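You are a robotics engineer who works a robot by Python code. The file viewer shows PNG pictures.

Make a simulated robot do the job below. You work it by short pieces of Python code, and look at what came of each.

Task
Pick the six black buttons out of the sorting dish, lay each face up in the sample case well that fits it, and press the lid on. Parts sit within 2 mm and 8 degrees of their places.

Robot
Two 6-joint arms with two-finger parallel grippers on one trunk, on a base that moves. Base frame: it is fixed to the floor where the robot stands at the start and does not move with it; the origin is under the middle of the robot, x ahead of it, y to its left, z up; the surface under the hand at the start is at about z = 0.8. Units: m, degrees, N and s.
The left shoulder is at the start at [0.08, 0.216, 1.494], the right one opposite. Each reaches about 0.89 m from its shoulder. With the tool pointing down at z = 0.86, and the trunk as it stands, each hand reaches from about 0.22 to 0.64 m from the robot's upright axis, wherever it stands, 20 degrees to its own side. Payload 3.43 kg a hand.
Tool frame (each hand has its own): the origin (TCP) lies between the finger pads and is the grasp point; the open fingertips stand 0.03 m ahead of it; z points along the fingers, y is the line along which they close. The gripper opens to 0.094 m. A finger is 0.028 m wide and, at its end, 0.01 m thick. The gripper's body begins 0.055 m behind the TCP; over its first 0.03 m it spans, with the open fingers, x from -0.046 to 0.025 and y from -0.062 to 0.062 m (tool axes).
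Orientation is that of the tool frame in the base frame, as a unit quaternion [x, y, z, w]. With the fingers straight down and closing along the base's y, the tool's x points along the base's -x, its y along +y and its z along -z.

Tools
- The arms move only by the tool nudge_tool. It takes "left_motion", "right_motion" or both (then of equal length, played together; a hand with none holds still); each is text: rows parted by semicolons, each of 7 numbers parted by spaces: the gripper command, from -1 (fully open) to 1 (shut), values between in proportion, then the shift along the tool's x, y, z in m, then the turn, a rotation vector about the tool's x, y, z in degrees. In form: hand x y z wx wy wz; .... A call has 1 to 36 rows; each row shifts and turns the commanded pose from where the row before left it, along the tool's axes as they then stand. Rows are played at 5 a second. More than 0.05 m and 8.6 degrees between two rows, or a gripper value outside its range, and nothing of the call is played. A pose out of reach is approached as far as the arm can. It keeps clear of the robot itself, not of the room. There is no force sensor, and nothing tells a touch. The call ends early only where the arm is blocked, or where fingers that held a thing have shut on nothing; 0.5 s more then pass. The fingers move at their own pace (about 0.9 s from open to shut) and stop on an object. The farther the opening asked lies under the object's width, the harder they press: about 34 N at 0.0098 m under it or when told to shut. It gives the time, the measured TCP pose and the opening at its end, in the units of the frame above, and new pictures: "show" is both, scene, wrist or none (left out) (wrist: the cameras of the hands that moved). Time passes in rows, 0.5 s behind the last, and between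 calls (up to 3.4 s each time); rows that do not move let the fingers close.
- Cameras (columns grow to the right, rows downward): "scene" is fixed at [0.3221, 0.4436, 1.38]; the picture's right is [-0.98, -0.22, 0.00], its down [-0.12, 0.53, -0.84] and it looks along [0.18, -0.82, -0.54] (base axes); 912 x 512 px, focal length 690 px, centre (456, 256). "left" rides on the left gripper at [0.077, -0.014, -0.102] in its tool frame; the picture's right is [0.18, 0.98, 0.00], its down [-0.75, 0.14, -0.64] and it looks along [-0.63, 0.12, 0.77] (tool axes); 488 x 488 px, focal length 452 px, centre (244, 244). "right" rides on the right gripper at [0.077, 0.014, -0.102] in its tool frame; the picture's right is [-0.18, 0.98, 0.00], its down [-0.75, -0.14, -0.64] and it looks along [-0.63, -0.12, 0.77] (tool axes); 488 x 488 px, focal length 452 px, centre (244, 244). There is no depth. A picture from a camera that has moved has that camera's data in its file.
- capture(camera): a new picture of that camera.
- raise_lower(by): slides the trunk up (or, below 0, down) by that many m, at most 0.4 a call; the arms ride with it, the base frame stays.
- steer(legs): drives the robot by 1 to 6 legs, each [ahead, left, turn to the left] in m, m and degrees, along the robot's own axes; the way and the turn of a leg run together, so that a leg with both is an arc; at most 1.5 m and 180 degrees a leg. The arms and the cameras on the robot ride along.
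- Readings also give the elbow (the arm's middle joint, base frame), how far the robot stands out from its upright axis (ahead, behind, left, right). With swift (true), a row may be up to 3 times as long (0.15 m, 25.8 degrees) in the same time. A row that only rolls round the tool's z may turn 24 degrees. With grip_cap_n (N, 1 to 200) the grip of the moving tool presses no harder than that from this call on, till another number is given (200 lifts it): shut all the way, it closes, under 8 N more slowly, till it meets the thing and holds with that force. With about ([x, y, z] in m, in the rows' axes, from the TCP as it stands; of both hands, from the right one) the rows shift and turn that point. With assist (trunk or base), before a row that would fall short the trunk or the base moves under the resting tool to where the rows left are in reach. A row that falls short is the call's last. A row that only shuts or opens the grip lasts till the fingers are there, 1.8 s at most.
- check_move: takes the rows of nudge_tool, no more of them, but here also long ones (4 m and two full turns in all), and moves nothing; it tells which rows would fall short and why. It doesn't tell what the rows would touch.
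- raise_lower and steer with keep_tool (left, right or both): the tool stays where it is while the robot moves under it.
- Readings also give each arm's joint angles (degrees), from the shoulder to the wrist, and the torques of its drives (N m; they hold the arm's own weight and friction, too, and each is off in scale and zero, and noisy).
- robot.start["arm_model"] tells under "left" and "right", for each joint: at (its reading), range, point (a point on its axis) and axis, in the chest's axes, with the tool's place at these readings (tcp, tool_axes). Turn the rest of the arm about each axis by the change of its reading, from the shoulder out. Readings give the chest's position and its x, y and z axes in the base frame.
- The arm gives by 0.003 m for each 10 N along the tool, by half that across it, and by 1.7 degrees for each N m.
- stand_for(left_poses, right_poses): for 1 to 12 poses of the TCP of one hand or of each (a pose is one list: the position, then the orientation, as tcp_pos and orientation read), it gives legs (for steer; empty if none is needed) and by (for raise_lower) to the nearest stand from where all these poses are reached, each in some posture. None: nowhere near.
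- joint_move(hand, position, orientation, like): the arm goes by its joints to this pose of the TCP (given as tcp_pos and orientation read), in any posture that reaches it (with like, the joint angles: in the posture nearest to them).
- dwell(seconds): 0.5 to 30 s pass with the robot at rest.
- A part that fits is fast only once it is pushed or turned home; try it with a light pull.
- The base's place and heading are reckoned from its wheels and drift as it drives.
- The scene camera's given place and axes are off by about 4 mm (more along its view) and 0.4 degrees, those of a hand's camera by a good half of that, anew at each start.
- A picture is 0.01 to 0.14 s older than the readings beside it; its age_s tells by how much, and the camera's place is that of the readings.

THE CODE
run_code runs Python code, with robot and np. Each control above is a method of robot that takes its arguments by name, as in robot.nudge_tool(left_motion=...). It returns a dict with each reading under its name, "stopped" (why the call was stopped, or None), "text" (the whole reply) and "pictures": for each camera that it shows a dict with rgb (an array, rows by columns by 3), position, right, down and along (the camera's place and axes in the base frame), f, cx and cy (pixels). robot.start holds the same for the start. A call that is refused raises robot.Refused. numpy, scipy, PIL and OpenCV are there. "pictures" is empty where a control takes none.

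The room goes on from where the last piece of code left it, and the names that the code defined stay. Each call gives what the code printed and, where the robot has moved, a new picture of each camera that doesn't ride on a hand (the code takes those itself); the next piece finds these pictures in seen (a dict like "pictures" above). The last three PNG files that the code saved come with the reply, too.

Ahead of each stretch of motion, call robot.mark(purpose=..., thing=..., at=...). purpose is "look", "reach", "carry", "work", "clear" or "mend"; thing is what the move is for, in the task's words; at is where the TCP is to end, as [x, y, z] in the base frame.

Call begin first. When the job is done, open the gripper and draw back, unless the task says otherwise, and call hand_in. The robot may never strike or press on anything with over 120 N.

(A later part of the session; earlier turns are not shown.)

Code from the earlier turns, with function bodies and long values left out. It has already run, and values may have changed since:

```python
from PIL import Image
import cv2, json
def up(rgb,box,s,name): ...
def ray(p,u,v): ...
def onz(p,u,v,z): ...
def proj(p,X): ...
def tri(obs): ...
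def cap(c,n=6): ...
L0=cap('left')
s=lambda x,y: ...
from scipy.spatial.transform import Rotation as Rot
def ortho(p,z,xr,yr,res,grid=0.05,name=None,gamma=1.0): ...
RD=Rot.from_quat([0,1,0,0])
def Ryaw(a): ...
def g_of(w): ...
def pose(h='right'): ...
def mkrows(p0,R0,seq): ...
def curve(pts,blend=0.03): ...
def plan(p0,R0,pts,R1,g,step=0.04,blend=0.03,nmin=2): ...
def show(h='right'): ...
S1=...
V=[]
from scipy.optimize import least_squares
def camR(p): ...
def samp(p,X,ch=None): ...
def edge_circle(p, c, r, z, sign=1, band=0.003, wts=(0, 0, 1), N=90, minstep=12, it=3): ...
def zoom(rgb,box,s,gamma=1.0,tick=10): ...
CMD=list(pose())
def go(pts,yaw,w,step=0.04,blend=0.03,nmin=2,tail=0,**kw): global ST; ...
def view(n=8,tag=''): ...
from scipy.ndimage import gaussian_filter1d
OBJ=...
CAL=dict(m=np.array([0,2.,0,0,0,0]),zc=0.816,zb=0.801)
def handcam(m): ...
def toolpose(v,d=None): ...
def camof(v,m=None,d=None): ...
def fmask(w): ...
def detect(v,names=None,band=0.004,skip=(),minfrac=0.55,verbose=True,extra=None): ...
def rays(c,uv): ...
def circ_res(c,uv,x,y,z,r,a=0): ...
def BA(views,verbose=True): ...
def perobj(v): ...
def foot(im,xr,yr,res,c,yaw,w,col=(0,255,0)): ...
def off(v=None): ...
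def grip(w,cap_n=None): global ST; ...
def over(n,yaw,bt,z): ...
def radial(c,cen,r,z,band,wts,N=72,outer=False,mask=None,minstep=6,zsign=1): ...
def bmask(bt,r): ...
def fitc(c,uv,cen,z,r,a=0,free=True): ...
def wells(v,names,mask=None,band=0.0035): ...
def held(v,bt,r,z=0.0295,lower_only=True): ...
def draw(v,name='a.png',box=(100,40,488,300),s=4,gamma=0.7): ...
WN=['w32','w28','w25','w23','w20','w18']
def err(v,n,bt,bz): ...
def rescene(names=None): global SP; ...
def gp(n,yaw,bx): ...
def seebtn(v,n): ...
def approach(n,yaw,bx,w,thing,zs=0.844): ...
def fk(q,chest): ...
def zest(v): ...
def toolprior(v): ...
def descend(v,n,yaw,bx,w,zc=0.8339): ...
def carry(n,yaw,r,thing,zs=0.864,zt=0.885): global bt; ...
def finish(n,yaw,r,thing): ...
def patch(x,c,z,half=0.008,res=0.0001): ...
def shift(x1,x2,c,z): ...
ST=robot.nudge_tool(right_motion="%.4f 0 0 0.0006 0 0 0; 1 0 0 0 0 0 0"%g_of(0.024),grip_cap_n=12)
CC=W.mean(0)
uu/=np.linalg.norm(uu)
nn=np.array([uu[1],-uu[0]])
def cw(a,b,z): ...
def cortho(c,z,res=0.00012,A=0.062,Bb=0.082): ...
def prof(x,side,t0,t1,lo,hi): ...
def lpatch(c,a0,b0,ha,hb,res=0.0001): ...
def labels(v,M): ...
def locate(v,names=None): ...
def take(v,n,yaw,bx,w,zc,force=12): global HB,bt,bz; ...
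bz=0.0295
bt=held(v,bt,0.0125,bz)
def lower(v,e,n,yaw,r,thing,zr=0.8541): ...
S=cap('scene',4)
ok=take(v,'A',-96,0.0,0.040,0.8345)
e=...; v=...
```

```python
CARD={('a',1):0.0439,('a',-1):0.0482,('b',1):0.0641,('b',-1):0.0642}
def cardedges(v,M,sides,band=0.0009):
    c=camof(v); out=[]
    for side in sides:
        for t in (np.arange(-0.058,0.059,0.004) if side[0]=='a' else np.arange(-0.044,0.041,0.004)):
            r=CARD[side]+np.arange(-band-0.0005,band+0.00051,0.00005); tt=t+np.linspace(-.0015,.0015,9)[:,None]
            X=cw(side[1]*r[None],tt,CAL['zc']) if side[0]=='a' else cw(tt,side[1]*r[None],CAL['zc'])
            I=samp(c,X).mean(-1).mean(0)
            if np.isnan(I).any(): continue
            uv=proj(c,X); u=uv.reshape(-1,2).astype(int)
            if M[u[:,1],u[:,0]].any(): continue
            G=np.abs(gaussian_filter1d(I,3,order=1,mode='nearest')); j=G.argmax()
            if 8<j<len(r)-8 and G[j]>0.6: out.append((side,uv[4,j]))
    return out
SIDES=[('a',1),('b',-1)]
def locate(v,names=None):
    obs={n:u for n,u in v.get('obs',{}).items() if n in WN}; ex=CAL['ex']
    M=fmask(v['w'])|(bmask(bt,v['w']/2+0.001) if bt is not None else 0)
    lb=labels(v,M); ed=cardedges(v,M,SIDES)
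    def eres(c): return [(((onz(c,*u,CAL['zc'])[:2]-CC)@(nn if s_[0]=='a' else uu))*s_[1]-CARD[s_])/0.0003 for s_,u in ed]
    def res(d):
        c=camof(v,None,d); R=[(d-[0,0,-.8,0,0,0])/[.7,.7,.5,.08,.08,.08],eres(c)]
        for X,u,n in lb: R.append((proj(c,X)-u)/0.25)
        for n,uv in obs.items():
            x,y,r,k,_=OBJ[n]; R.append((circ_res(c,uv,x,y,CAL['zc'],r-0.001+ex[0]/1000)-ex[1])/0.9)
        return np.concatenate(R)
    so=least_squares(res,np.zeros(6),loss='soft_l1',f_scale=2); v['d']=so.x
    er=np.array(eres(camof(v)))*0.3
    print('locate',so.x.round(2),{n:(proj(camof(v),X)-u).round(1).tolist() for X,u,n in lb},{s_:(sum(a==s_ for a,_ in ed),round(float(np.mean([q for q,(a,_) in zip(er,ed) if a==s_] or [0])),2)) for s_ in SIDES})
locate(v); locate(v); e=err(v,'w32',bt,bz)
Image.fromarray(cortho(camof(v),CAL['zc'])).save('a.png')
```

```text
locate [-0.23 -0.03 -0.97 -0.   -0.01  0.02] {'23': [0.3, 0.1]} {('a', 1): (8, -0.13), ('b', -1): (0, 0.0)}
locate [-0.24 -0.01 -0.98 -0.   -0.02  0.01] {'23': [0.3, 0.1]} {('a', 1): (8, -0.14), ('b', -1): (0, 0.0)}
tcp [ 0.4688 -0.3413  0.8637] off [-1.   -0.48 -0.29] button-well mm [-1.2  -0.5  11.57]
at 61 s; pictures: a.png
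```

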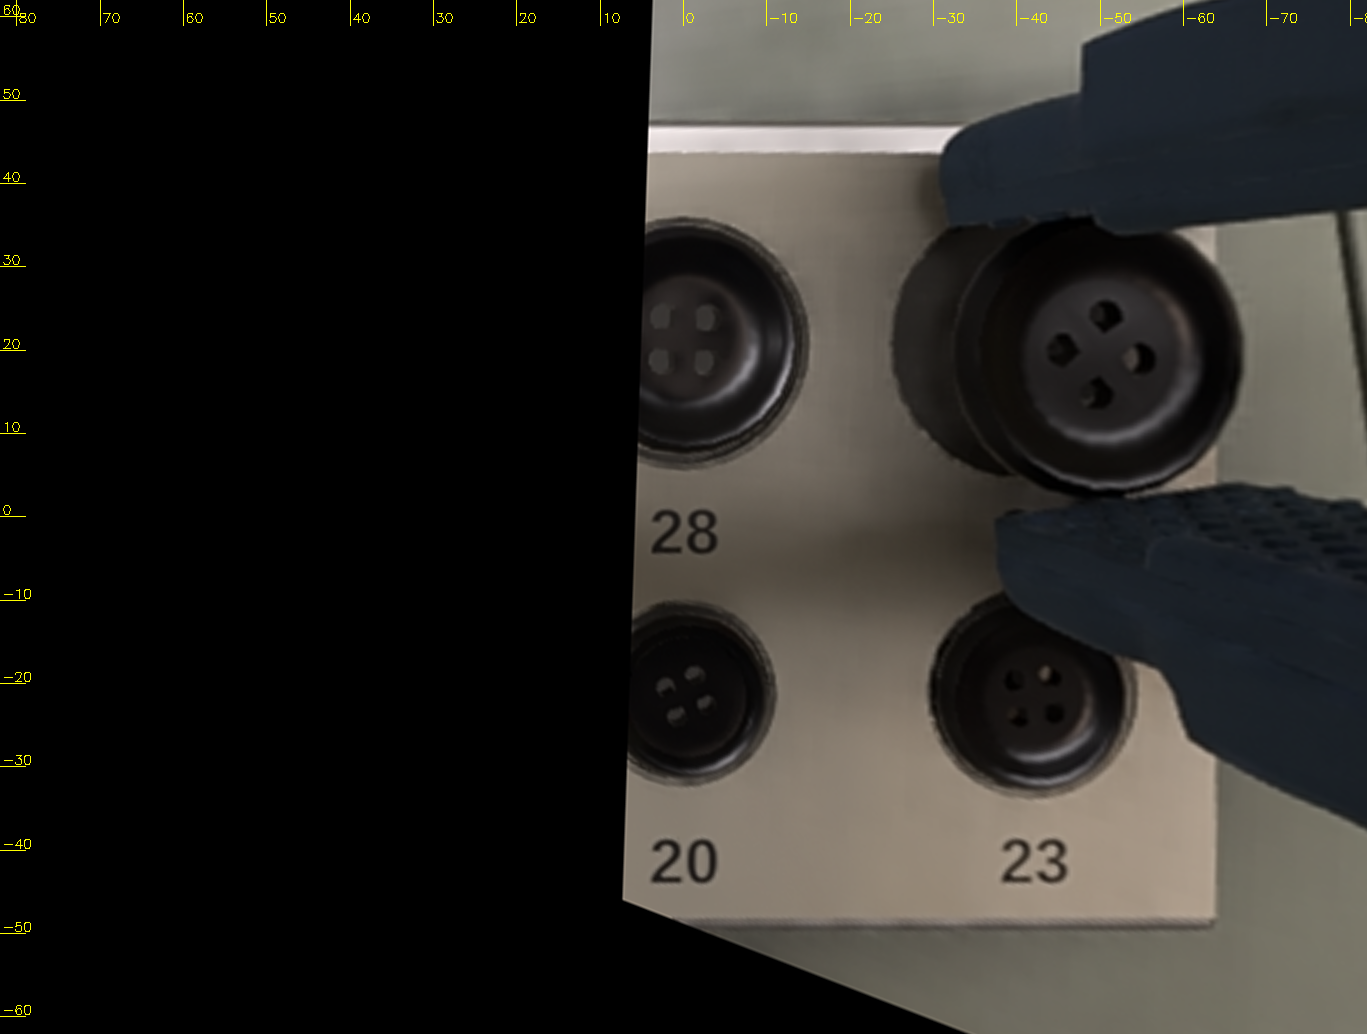

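```python
v,e=lower(v,e+[0.0003,0,0],'w32',-98,0.016,'32 mm black button',zr=0.8538)
```

```text
t 61.7 stopped None tcp [ 0.4703 -0.341   0.8554] rot [ -0.26   0.26 -97.7 ] w 0.0305 
  q [26.7, -12.0, 0.0, 115.6, -0.1, -103.9, 71.1] tau [0.34, 3.82, 0.21, 7.59, 0.02, 0.06, -0.07] chest [0.1423, -0.0015, 1.3839]
  rows 3 meas-cmd mm [-0.3 -0.4  1.4]
view 29 at w32
    w32 [-0.13 -0.87] d 34.2 22 22
locate [ 0.05  0.6  -1.09 -0.04 -0.01 -0.02] {'28': [0.1, -0.5], '23': [0.1, 0.1]} {('a', 1): (7, 0.14), ('b', -1): (1, -0.37)}
    w32 [0.1  0.16] d 34.2 21 22
locate [ 0.1   0.59 -0.98 -0.08 -0.02 -0.01] {'28': [0.1, -0.5], '23': [0.3, 0.1]} {('a', 1): (6, 0.21), ('b', -1): (6, -0.23)}
tcp [ 0.4701 -0.341   0.854 ] off [-0.48 -0.33 -0.03] button-well mm [ 0.13 -0.24  1.84]
t 62.5 stopped None tcp [ 0.4703 -0.341   0.8551] rot [  0.13   0.   -98.03] w 0.0358 
  q [26.8, -12.1, 0.0, 115.7, 0.1, -103.6, 71.3] tau [0.62, 4.16, 0.1, 7.26, 0.05, -0.05, -0.08] chest [0.1422, -0.0014, 1.3839]
  meas-cmd mm [-0.3 -0.4  1.1]
at 63 s; pictures: scene, b.png
```

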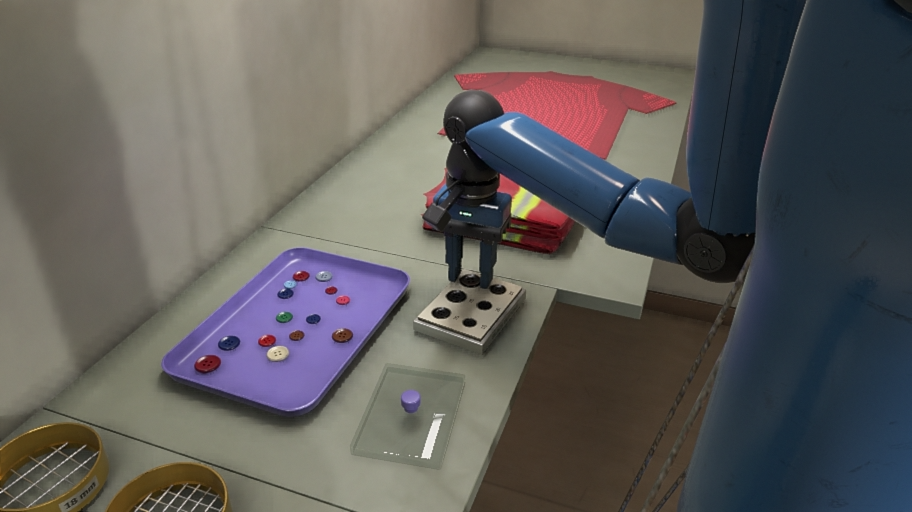

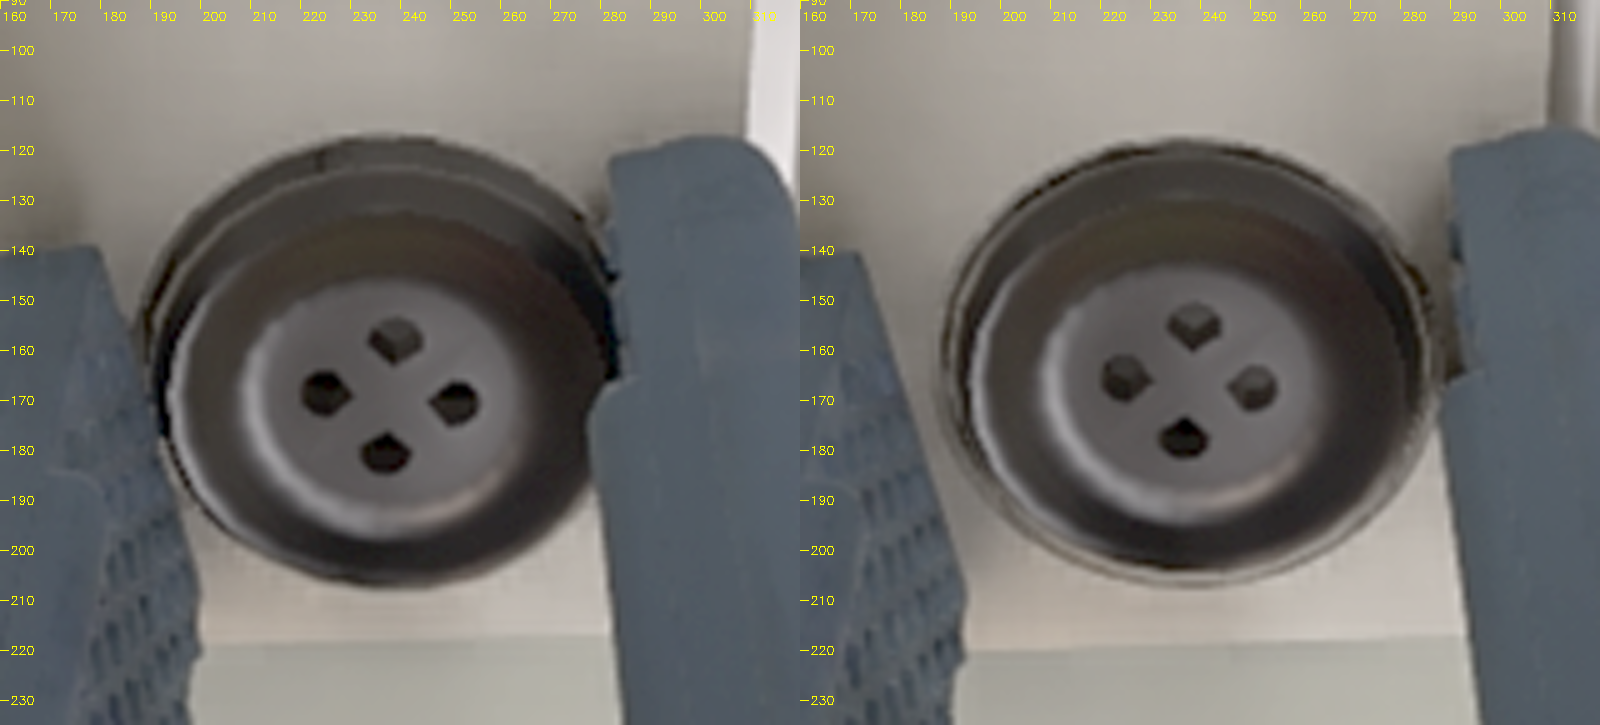

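```python
c=camof(S1); q=lambda x,y:(340+x/9,350+y/9)
print('bottom',onz(c,*q(100,942),0.801),onz(c,*q(897,1082),0.801))
for z in (0.811,0.813,0.815): print(z,[onz(c,*q(*p),z)[:2].round(4) for p in [(413,116),(1130,219),(90,868)]],'knob base',onz(c,*q(637,525),z)[:2].round(4))
for z in (0.830,0.834,0.838): print(z,'knob top',onz(c,*q(637,417),z).round(4),np.linalg.norm(onz(c,*q(548,430),z)-onz(c,*q(726,430),z)))
# case ledge
q2=lambda x,y:(400+x/10,255+y/10)
for z in (0.817,0.818,0.819): print('ledge',z,[((onz(c,*q2(*p),z)[:2]-CC)@np.c_[nn,uu]*1000).round(1) for p in [(133,660),(828,905),(1260,348)]])
print('foot',[((onz(c,*q2(*p),0.801)[:2]-CC)@np.c_[nn,uu]*1000).round(1) for p in [(135,748),(826,992)]])
ortho(c,0.813,(0.42,0.56),(-0.18,0.0),0.00015,grid=0.02,name='a.png')
Image.fromarray(zoom(L0['rgb'],(60,0,240,50),8,1.0)).save('b.png')
```

```text
bottom [ 0.53598466 -0.02488774  0.801     ] [ 0.43933851 -0.02559971  0.801     ]
0.811 [array([ 0.5395, -0.1619]), array([ 0.4406, -0.1635]), array([ 0.5372, -0.027 ])] knob base [ 0.4894 -0.0949]
0.813 [array([ 0.5387, -0.1597]), array([ 0.4402, -0.1614]), array([ 0.5364, -0.0254])] knob base [ 0.4888 -0.093 ]
0.815 [array([ 0.5379, -0.1576]), array([ 0.4398, -0.1592]), array([ 0.5357, -0.0237])] knob base [ 0.4882 -0.0911]
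0.83 knob top [ 0.4888 -0.0945  0.83  ] 0.02191730236942175
0.834 knob top [ 0.4876 -0.0906  0.834 ] 0.021756650756440944
0.838 knob top [ 0.4864 -0.0866  0.838 ] 0.02159599914346019
ledge 0.817 [array([48.2, 68.7]), array([-53.4,  68.8]), array([-52.6, -67.7])]
ledge 0.818 [array([47.5, 69.8]), array([-53.9,  69.9]), array([-53.1, -66.3])]
ledge 0.819 [array([46.8, 70.9]), array([-54.5,  71. ]), array([-53.6, -65. ])]
foot [array([49.1, 67.4]), array([-52.7,  66.9])]
at 63 s; pictures: a.png, b.png
```

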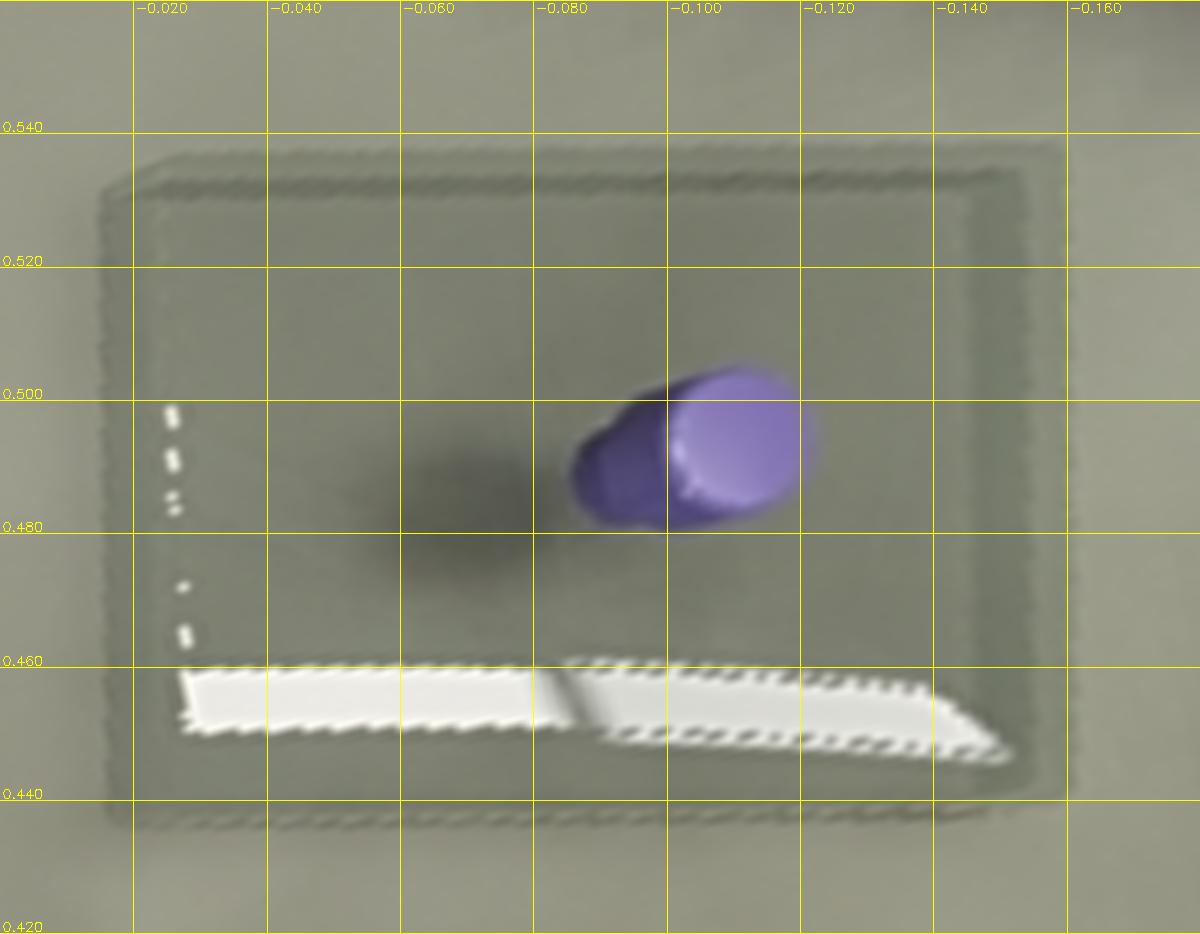

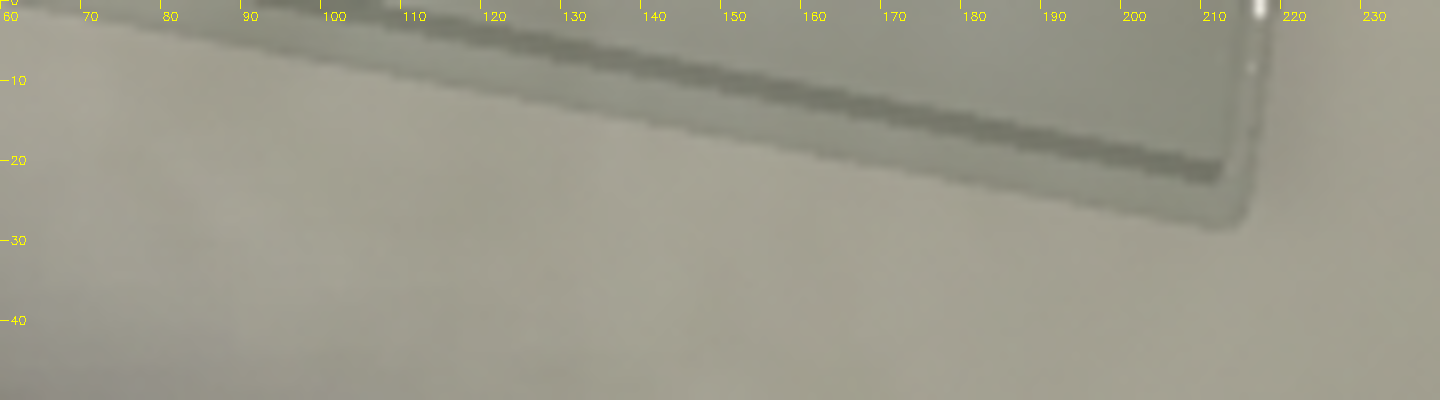

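```python
del OBJ['A']; bt=None
robot.mark(purpose='reach',thing='lid',at=[0.4885,-0.0945,0.844])
p=CMD[0].copy(); w0=ST['right_grip_width']
go([(p[0],p[1],0.89),(0.489,-0.0945,0.89),(0.489,-0.0945,0.868)],0.6,lambda t:g_of(0.036),blend=0.025,tail=1)
v=view(20,tag='above lid'); Image.fromarray(zoom(v['rgb'],(0,0,488,340),3,0.8,20)).save('a.png')
ortho(camof(v),0.8125,(0.425,0.555),(-0.175,-0.015),0.00012,grid=0.02,name='b.png')
S=cap('scene',4); SFULL=S; Image.fromarray(zoom(S['rgb'],(400,255,540,365),8,0.8)).save('c.png')
```

```text
t 66.6 stopped None tcp [ 0.4887 -0.0947  0.8684] rot [-0.34  0.11  0.46] w 0.0358 
  q [-24.6, -9.1, 0.0, 115.5, -0.2, -106.8, 24.1] tau [0.67, 4.27, 0.4, 7.25, 0.09, 0.04, -0.07] chest [0.1422, -0.0014, 1.3839]
  rows 20 meas-cmd mm [-0.3 -0.2  0.4]
view 30 above lid
at 67 s; pictures: scene, a.png, b.png, c.png
```

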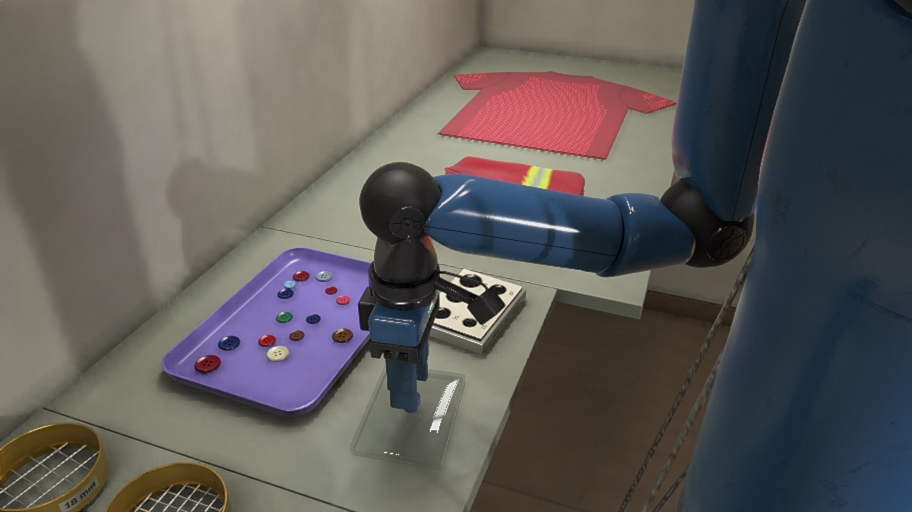

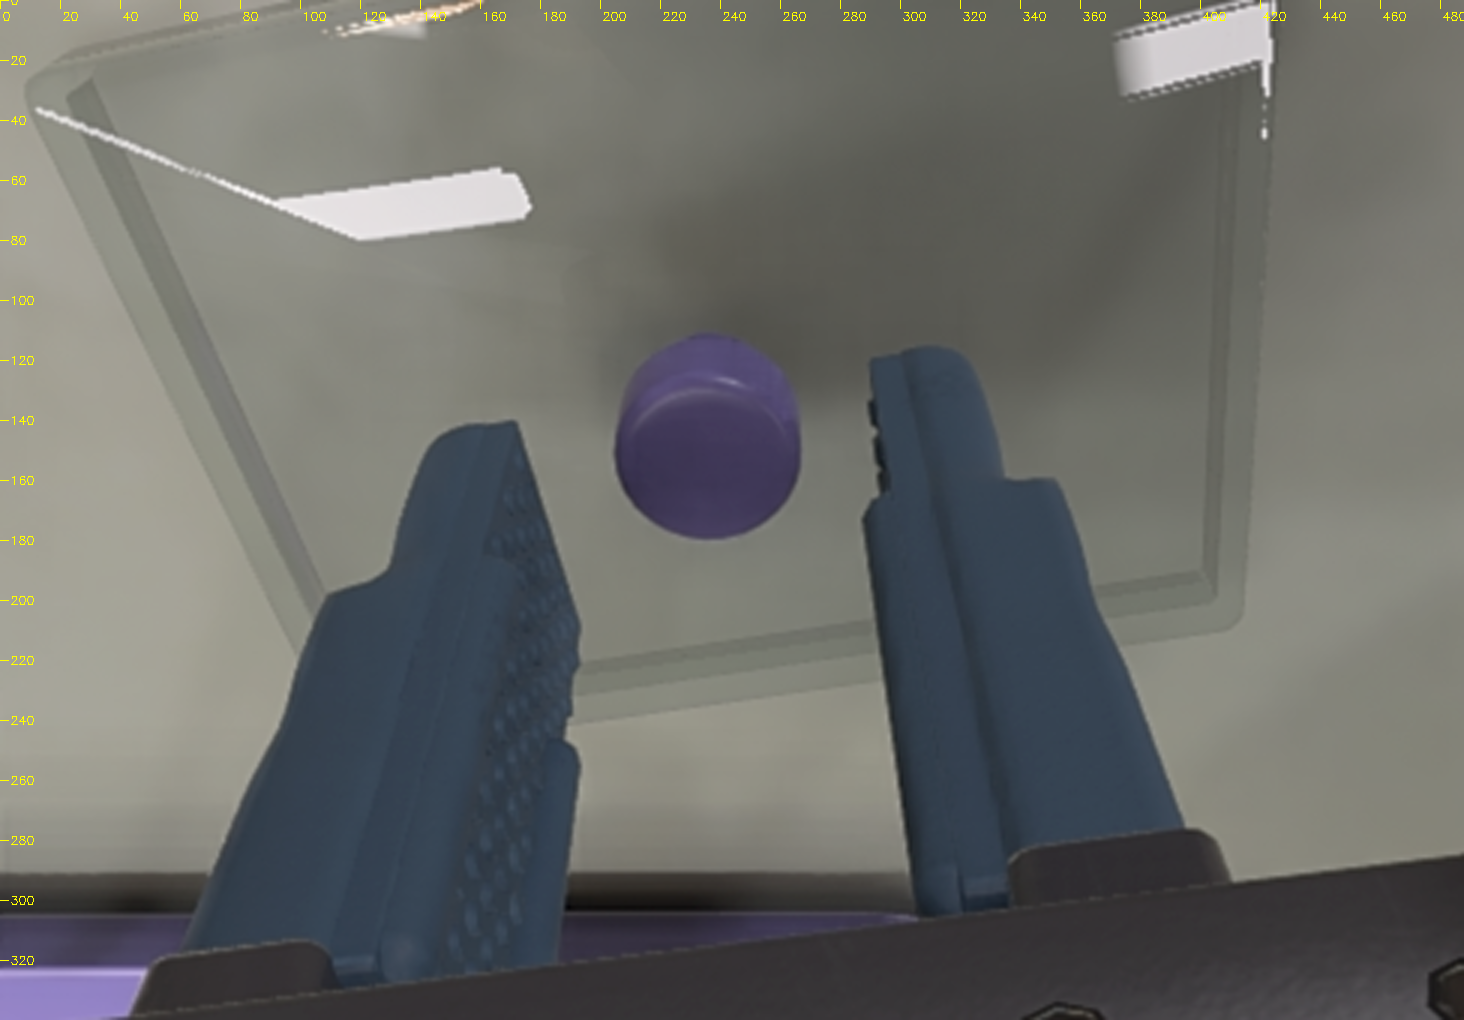

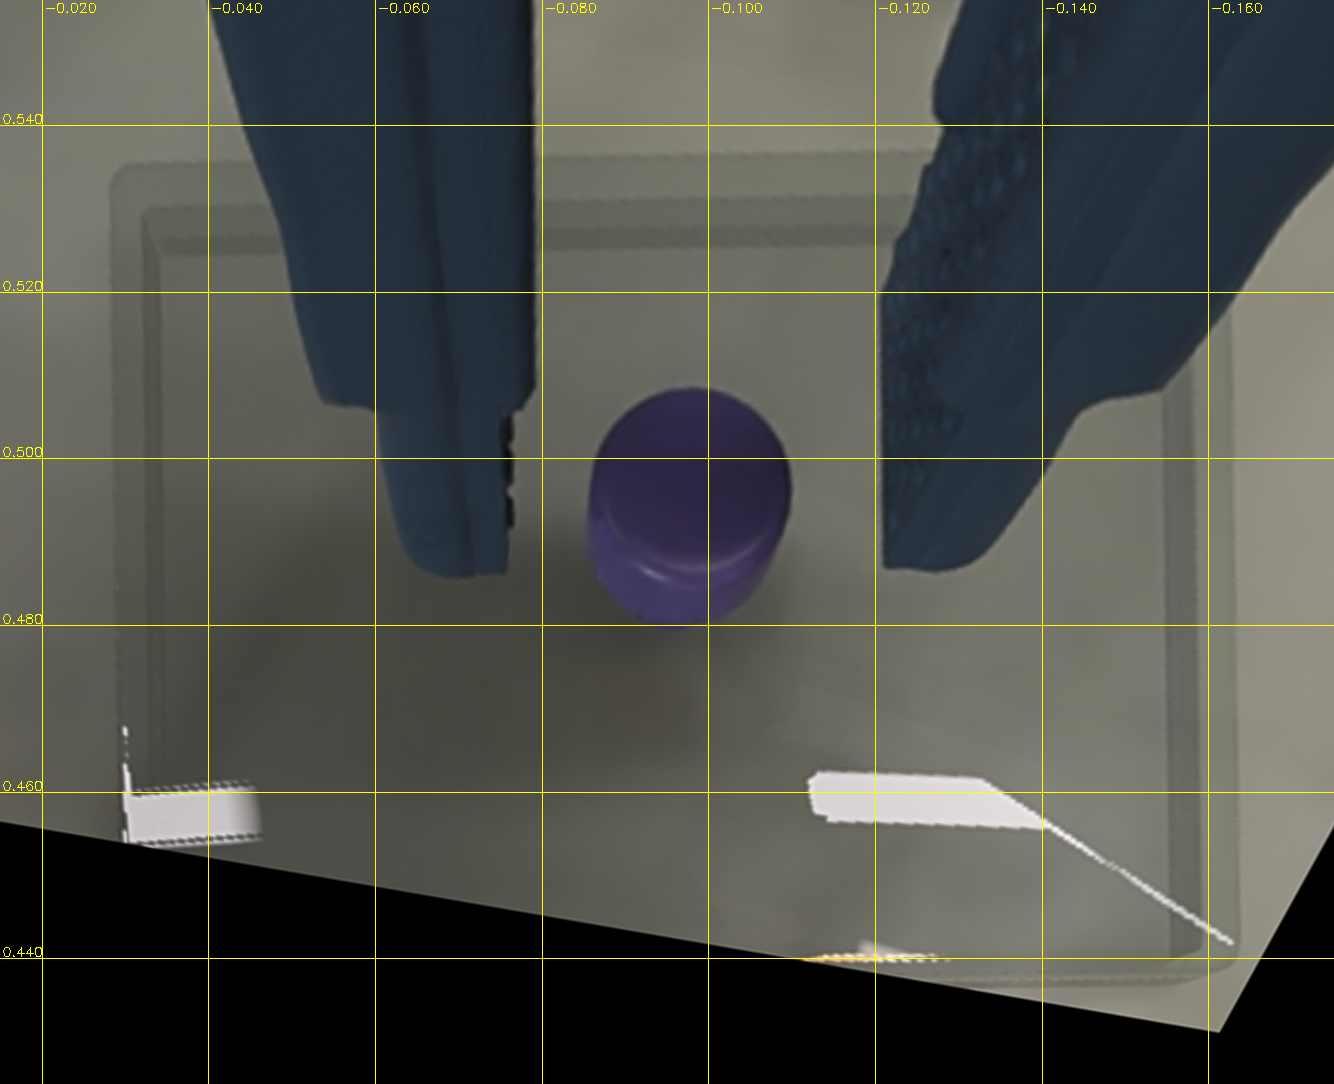

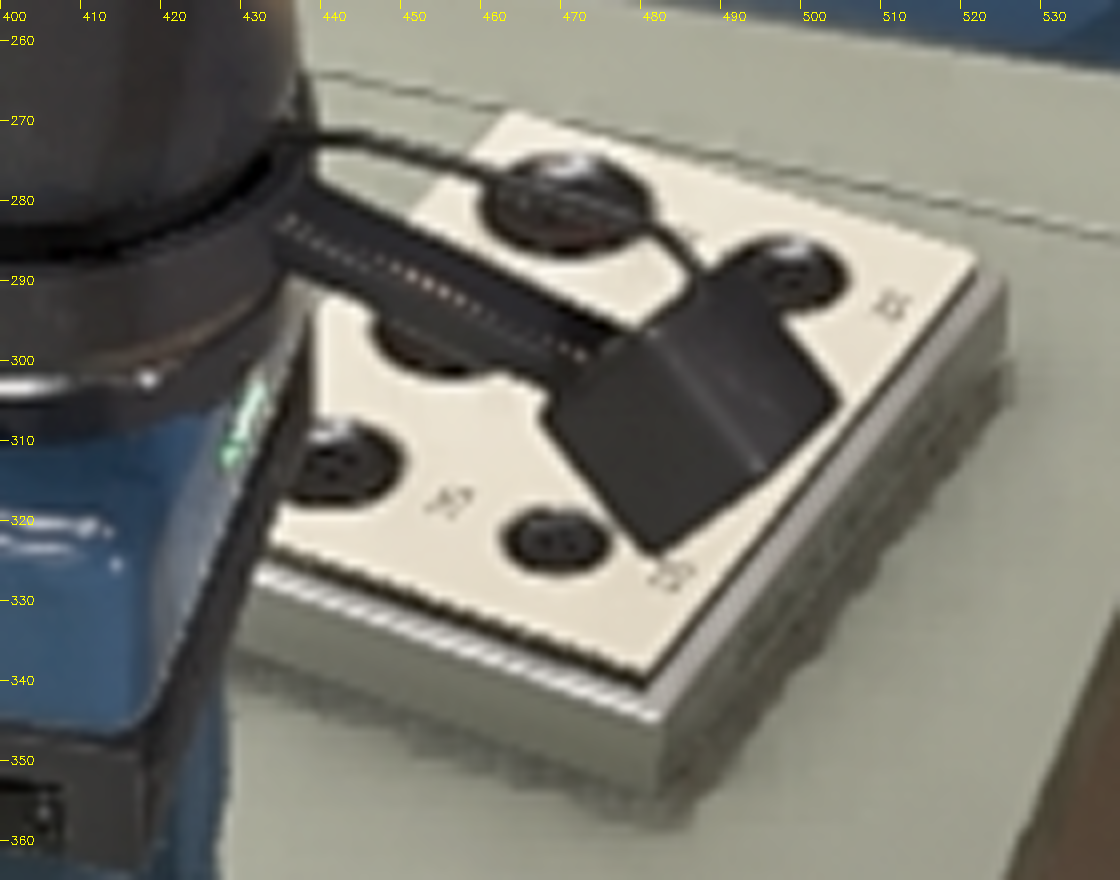

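```python
p,R=toolpose(v); print(p,off(v)*1000,(R*RD.inv()).as_rotvec(degrees=True))
go([np.array([0.4872,-0.0960,0.8445])-off(v)],0.6,0.036,step=0.015,tail=1)
v=view(16,tag='at lid'); print(toolpose(v)[0]); im1=ortho(camof(v),0.8125,(0.425,0.555),(-0.175,-0.015),0.00018,grid=0.02)
grip(0,35)
v=view(16,tag='lid gripped'); print(toolpose(v)[0]); im2=ortho(camof(v),0.8125,(0.425,0.555),(-0.175,-0.015),0.00018,grid=0.02)
Image.fromarray(np.hstack([im1,im2])).save('b.png'); Image.fromarray(zoom(v['rgb'],(0,0,488,340),3,0.8,20)).save('a.png')
S=cap('scene',4); Image.fromarray(zoom(S['rgb'],(400,255,540,365),8,0.8)).save('c.png')
```

```text
[ 0.4885119  -0.09481627  0.86856522] [-0.48810392 -0.31626888  0.56521554] [-0.34618286  0.16881815  0.48947169]
t 67.7 stopped None tcp [ 0.4889 -0.0951  0.8451] rot [-0.23  0.11  0.34] w 0.0358 
  q [-24.5, -10.0, 0.0, 112.0, -0.2, -102.3, 24.1] tau [0.82, 4.38, -0.16, 7.37, 0.02, -0.07, -0.12] chest [0.1422, -0.0013, 1.3839]
  rows 4 meas-cmd mm [1.2 0.6 1.2]
view 31 at lid
[ 0.48796444 -0.09543899  0.84518095]
t 68.6 stopped None tcp [ 0.489  -0.0951  0.8447] rot [-0.34  0.11  0.34] w 0.0206 
  q [-24.5, -9.9, 0.0, 111.9, -0.2, -102.3, 24.1] tau [0.44, 4.82, 0.13, 7.24, 0.0, 0.01, -0.08] chest [0.1422, -0.0014, 1.3839]
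  meas-cmd mm [1.3 0.6 0.8]
view 32 lid gripped
[ 0.48825172 -0.09538923  0.84498265]
at 69 s; pictures: scene, b.png, a.png, c.png
```

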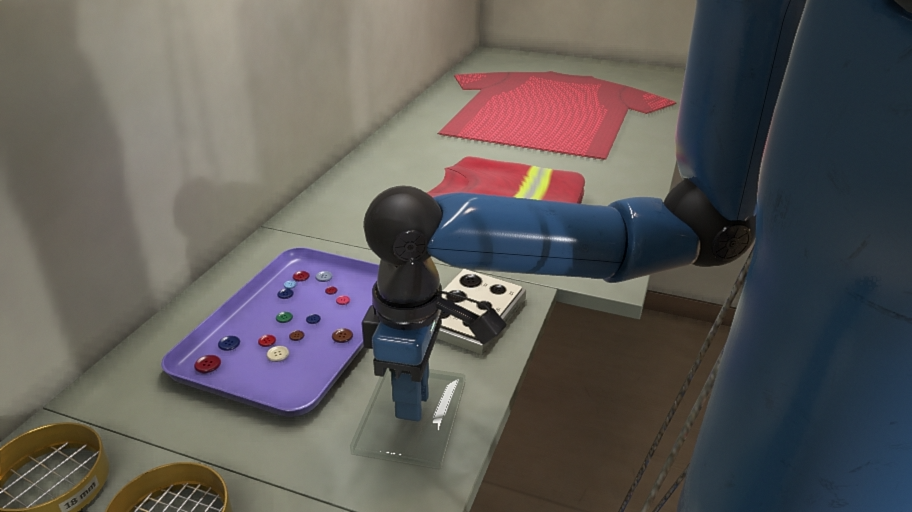

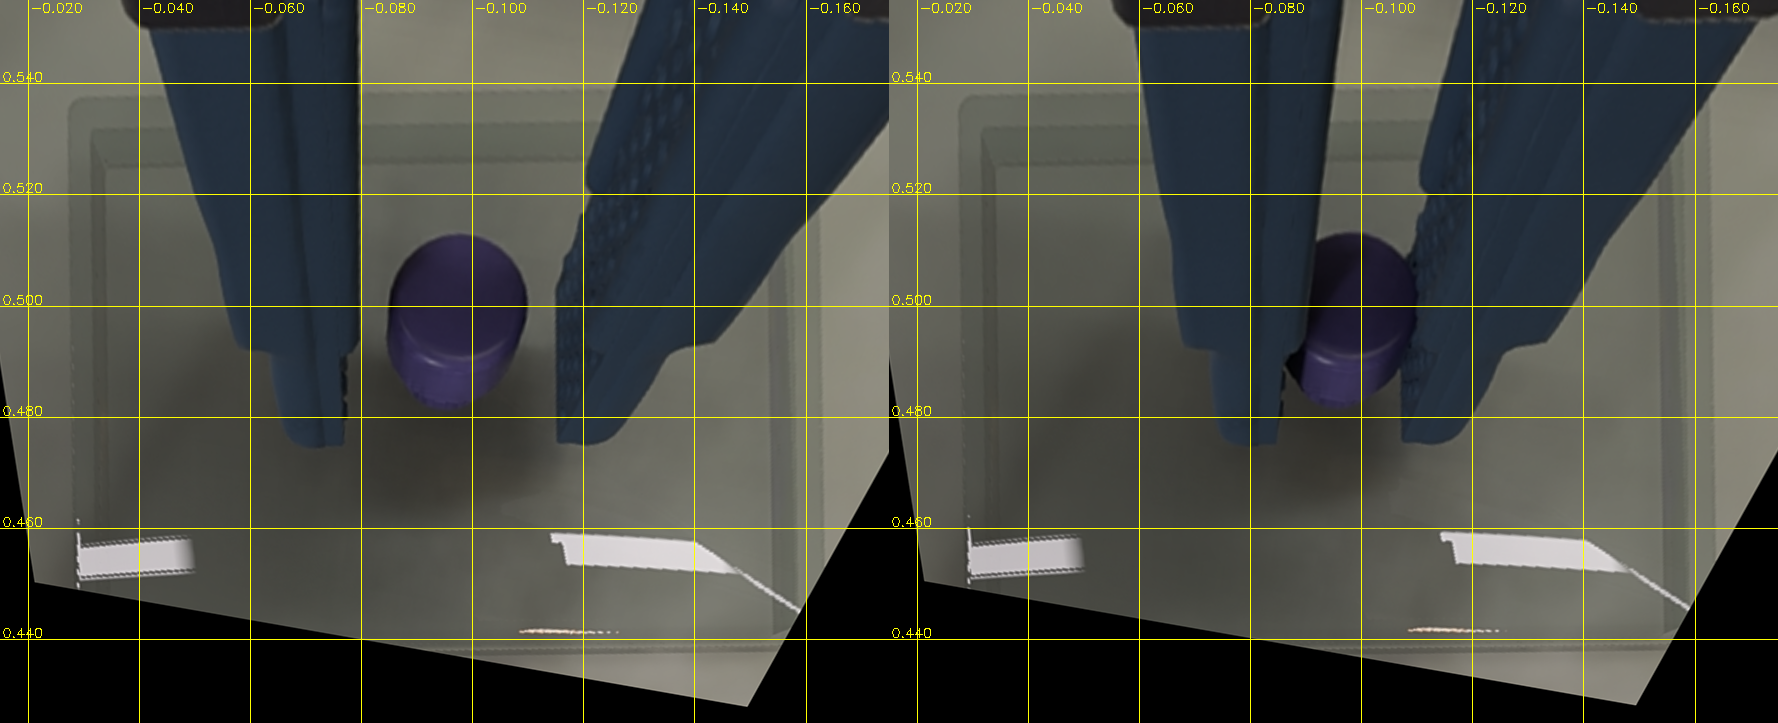

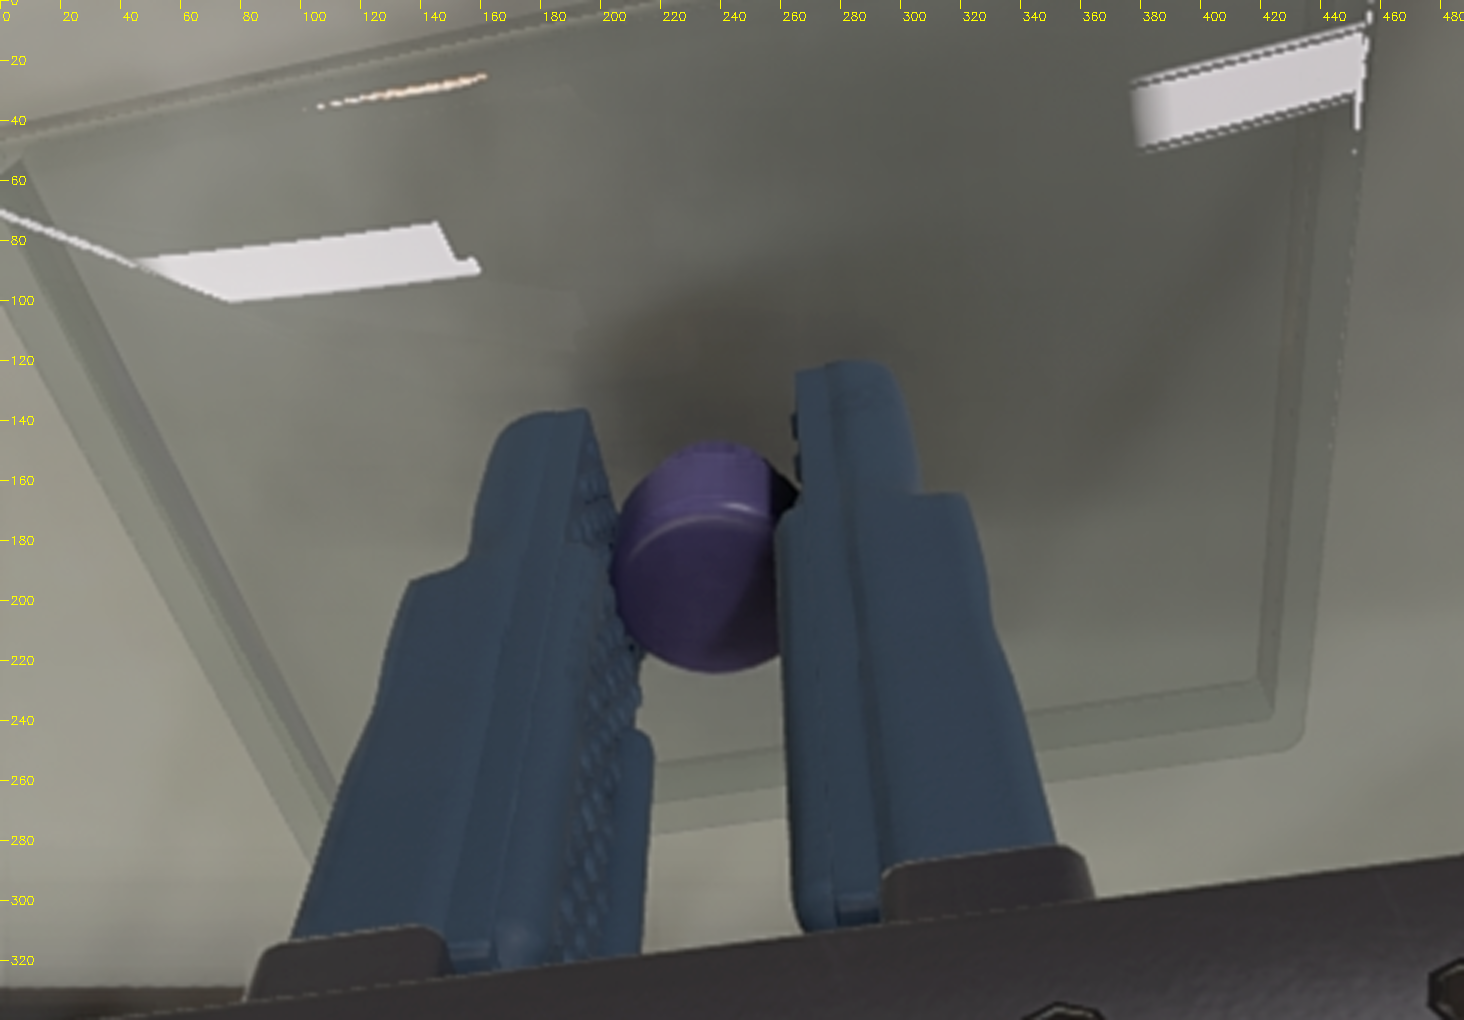

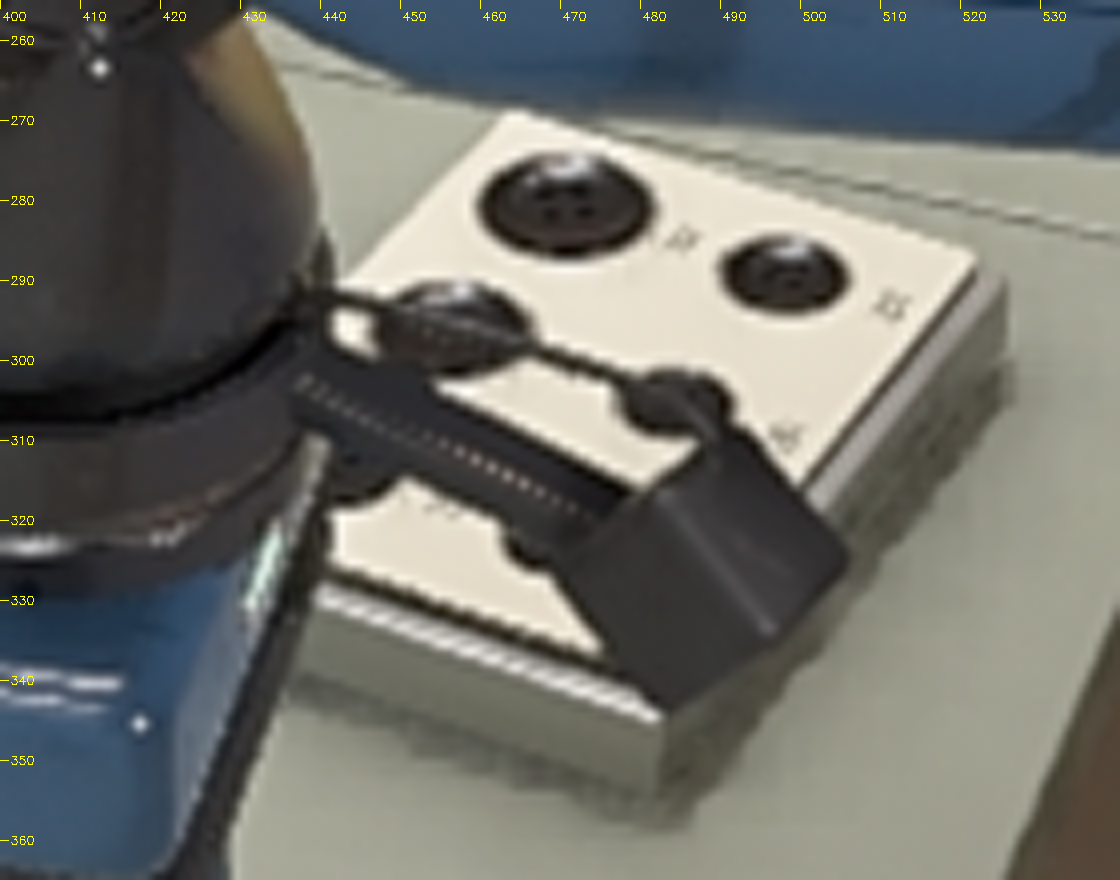

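```python
V[32]['rgb']=cap('right',30)['rgb']
# lid dims mm: hb (inner half length), wall, inner height, top height
LD=np.array([64.7,2.6,7.6,11.0])
LINES=[(k,s_) for k in ('ib','it','ot') for s_ in (('a',1),('b',1),('b',-1))]+[('ob',('a',-1))]
def ldim(k,s_,D):
    h=D[0]+(D[1] if k[0]=='o' else 0)-(18.05 if s_[0]=='a' else 0); z={'ib':0,'it':D[2],'ot':D[3],'ob':0}[k]; return h/1000,z/1000
def lpt(s_,r,t,z):
    r,t=np.broadcast_arrays(r*s_[1],t); return np.stack(([r,t] if s_[0]=='a' else [t,r])+[np.full(r.shape,z)],-1)
def lidedges(c,M,o,R,D,band=0.0013,lines=None,thr=0.08):
    out=[]; Rm=R.as_matrix()
    for k,s_ in lines or LINES:
        h,z=ldim(k,s_,D)
        for t in (np.arange(-0.057,0.058,0.006) if s_[0]=='a' else np.arange(-0.039,0.040,0.006)):
            r=h+np.arange(-band-0.0004,band+0.00041,0.00005); tt=t+np.linspace(-.003,.003,21)[:,None]
            X=o+lpt(s_,r[None],tt,z)@Rm.T; J=samp(c,X).mean(-1)
            if np.isnan(J).any(): continue
            uv=proj(c,X); u=uv.reshape(-1,2).astype(int)
            if M[u[:,1],u[:,0]].any(): continue
            G=gaussian_filter1d(J.mean(0),3,order=1,mode='nearest')*(-1 if k=='ib' else 1); j=G.argmax()
            if 7<j<len(r)-7 and G[j]>thr: out.append((k,s_,uv[10,j]))
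    return out
def lidres(c,ed,o,R,D):
    Ri=R.inv().as_matrix(); oc=Ri@(c['position']-o); d=rays(c,np.array([u for _,_,u in ed]))@Ri.T; out=[]
    for (k,s_,u),dd in zip(ed,d):
        h,z=ldim(k,s_,D); X=oc+dd*(z-oc[2])/dd[2]; out.append((X[0 if s_[0]=='a' else 1]*s_[1]-h)*1000)
    return np.array(out)
def summ(ed,r): return {k+s_[0]+'%+d'%s_[1]:(sum((a,b)==(k,s_) for a,b,_ in ed),round(float(np.median([q for q,(a,b,_) in zip(r,ed) if (a,b)==(k,s_)] or [9])),2)) for k,s_ in LINES}
PO=lambda x:(x[:3]/1000,Rot.from_euler('xyz',x[3:6],degrees=True))
x=np.r_[487.2,-96.0,800.8,0,0,0.85, 488.6,-95.3,800.8,0,0,0.85, LD]
vs=[V[30],V[32]]
for it in range(3):
    eds=[lidedges(camof(w_),fmask(w_['w']),*PO(x[6*i:6*i+6]),x[12:],band=0.0013 if it==0 else 0.0007) for i,w_ in enumerate(vs)]
    def f(x):
        R=[lidres(camof(w_),eds[i],*PO(x[6*i:6*i+6]),x[12:])/0.2 for i,w_ in enumerate(vs)]
        return np.r_[np.concatenate(R),(x[[2,8]]-801.2)/0.6,x[[3,4,9,10]]/0.12]
    so=least_squares(f,x,loss='soft_l1'); x=so.x
print(x.round(2)); print(np.sqrt(np.diag(np.linalg.inv(so.jac.T@so.jac))).round(2))
for i,w_ in enumerate(vs): print(summ(eds[i],lidres(camof(w_),eds[i],*PO(x[6*i:6*i+6]),x[12:])))
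LD=x[12:].copy(); o,RL=PO(x[6:12]); p,R=toolpose(V[32]); LT=(R.inv().apply(o-p),R.inv()*RL)
print('lid in tool',LT[0]*1000,(RD*LT[1]).as_rotvec(degrees=True))
t=zoom(V[32]['rgb'],(0,0,488,340),3,0.8,0)
for k,s_,u in eds[1]: cv2.circle(t,(int(u[0]*3),int(u[1]*3)),2,{'ib':(255,0,0),'it':(0,255,0),'ot':(0,0,255),'ob':(255,255,0)}[k],-1)
Image.fromarray(t).save('a.png')
```

```text
[ 4.8757e+02 -9.6050e+01  7.9981e+02  1.0000e-02 -4.0000e-02  7.3000e-01
  4.8907e+02 -9.5610e+01  8.0077e+02  2.0000e-02 -3.0000e-02  7.0000e-01
  6.4800e+01  2.8800e+00  8.5300e+00  1.1810e+01]
[0.24 0.07 0.62 0.11 0.11 0.09 0.29 0.07 0.53 0.1  0.1  0.07 0.23 0.1
 0.1  0.22]
{'iba+1': (6, -0.1), 'ibb+1': (9, -0.0), 'ibb-1': (8, 0.05), 'ita+1': (6, 0.09), 'itb+1': (10, -0.01), 'itb-1': (7, -0.1), 'ota+1': (6, 0.05), 'otb+1': (12, -0.01), 'otb-1': (8, 0.0), 'oba-1': (2, 0.13)}
{'iba+1': (2, -0.1), 'ibb+1': (13, 0.05), 'ibb-1': (9, -0.0), 'ita+1': (2, 0.17), 'itb+1': (13, -0.05), 'itb-1': (8, -0.01), 'ota+1': (2, 0.1), 'otb+1': (13, -0.04), 'otb-1': (8, -0.0), 'oba-1': (8, 0.05)}
lid in tool [-9.17221166e-01  2.66643288e-02  4.42086044e+01] [ 0.33952978 -0.15514943  0.28222314]
at 69 s; pictures: a.png
```

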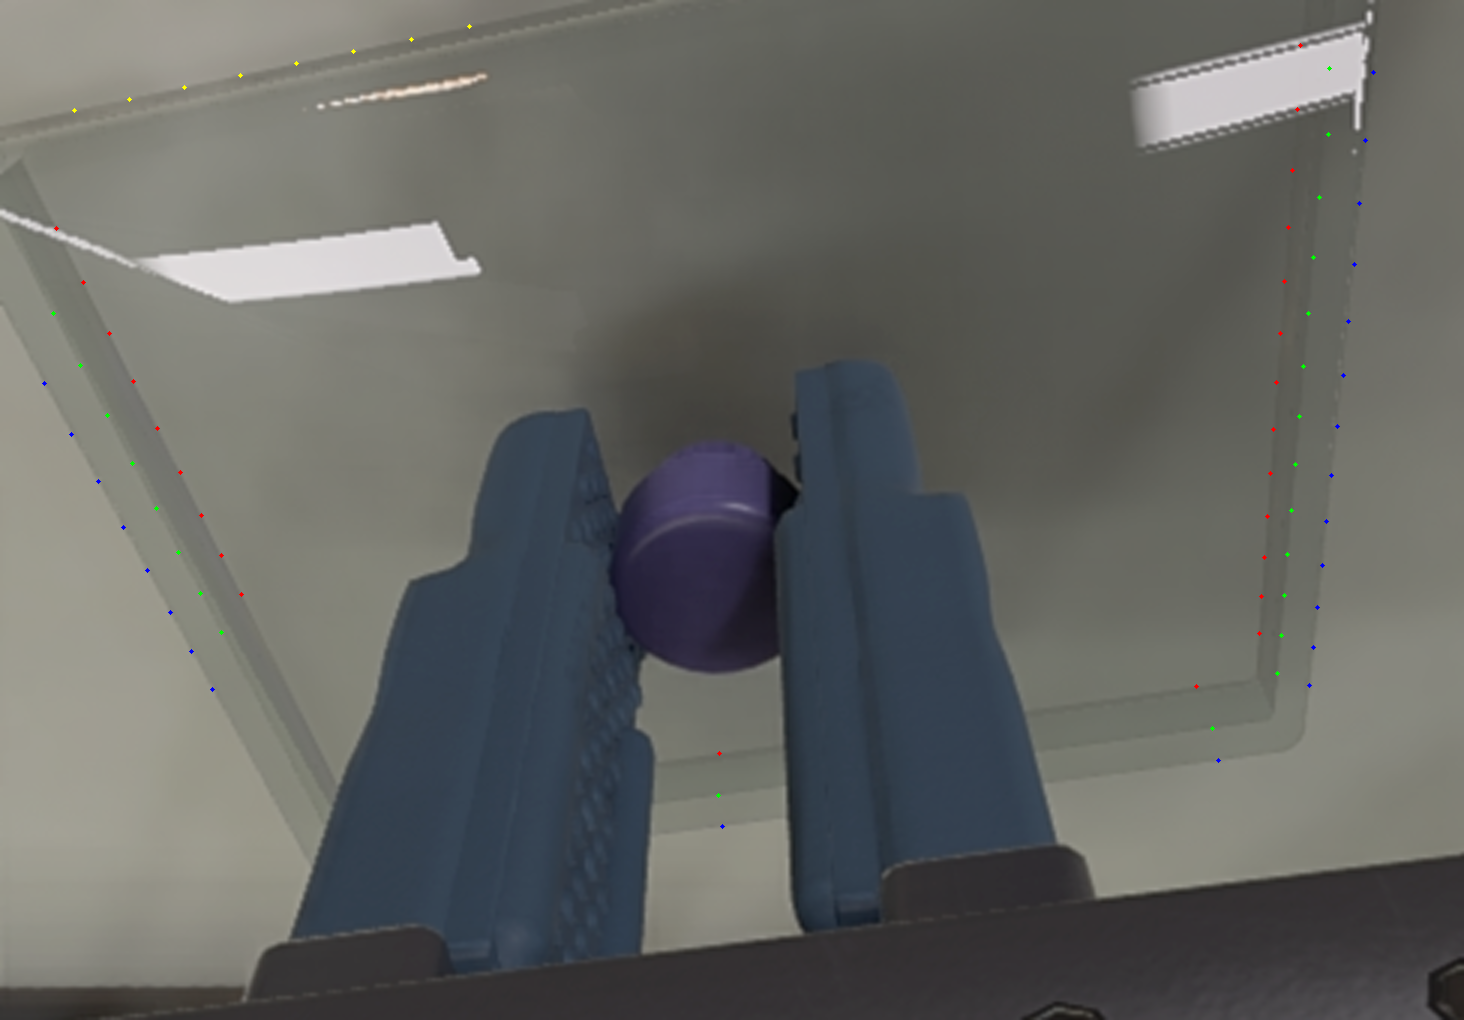

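```python
CCEN=CC+nn*(-0.00215); CYAW=np.degrees(np.arctan2(nn[1],nn[0])); yaw=-16.3
tgt=np.r_[CCEN,CAL['zc']+0.005]-Ryaw(yaw).apply(LT[0])+[0.0004,0.0004,0]; print(tgt)
robot.mark(purpose='carry',thing='lid onto the sample case',at=[float(tgt[0]),float(tgt[1]),0.861])
p=CMD[0].copy()
go([(p[0],p[1],0.897),(tgt[0],tgt[1],0.897),tgt],yaw,0,step=0.032,blend=0.025,tail=1)
v=view(30,tag='lid over case'); Image.fromarray(zoom(v['rgb'],(0,0,488,340),3,0.8,20)).save('a.png')
Image.fromarray(cortho(camof(v),CAL['zc'])).save('b.png')
```

```text
[ 0.45873888 -0.29314656  0.87158411]
t 71.6 stopped None tcp [ 0.4584 -0.2933  0.8727] rot [  0.23   0.23 -16.44] w 0.0206 
  q [18.2, -16.3, 0.0, 122.4, 0.1, -106.4, -1.8] tau [0.54, 2.28, 0.16, 7.56, 0.11, 0.07, -0.11] chest [0.1423, -0.0015, 1.3839]
  rows 14 meas-cmd mm [-0.3 -0.2  1.1]
view 33 lid over case
at 72 s; pictures: scene, a.png, b.png
```

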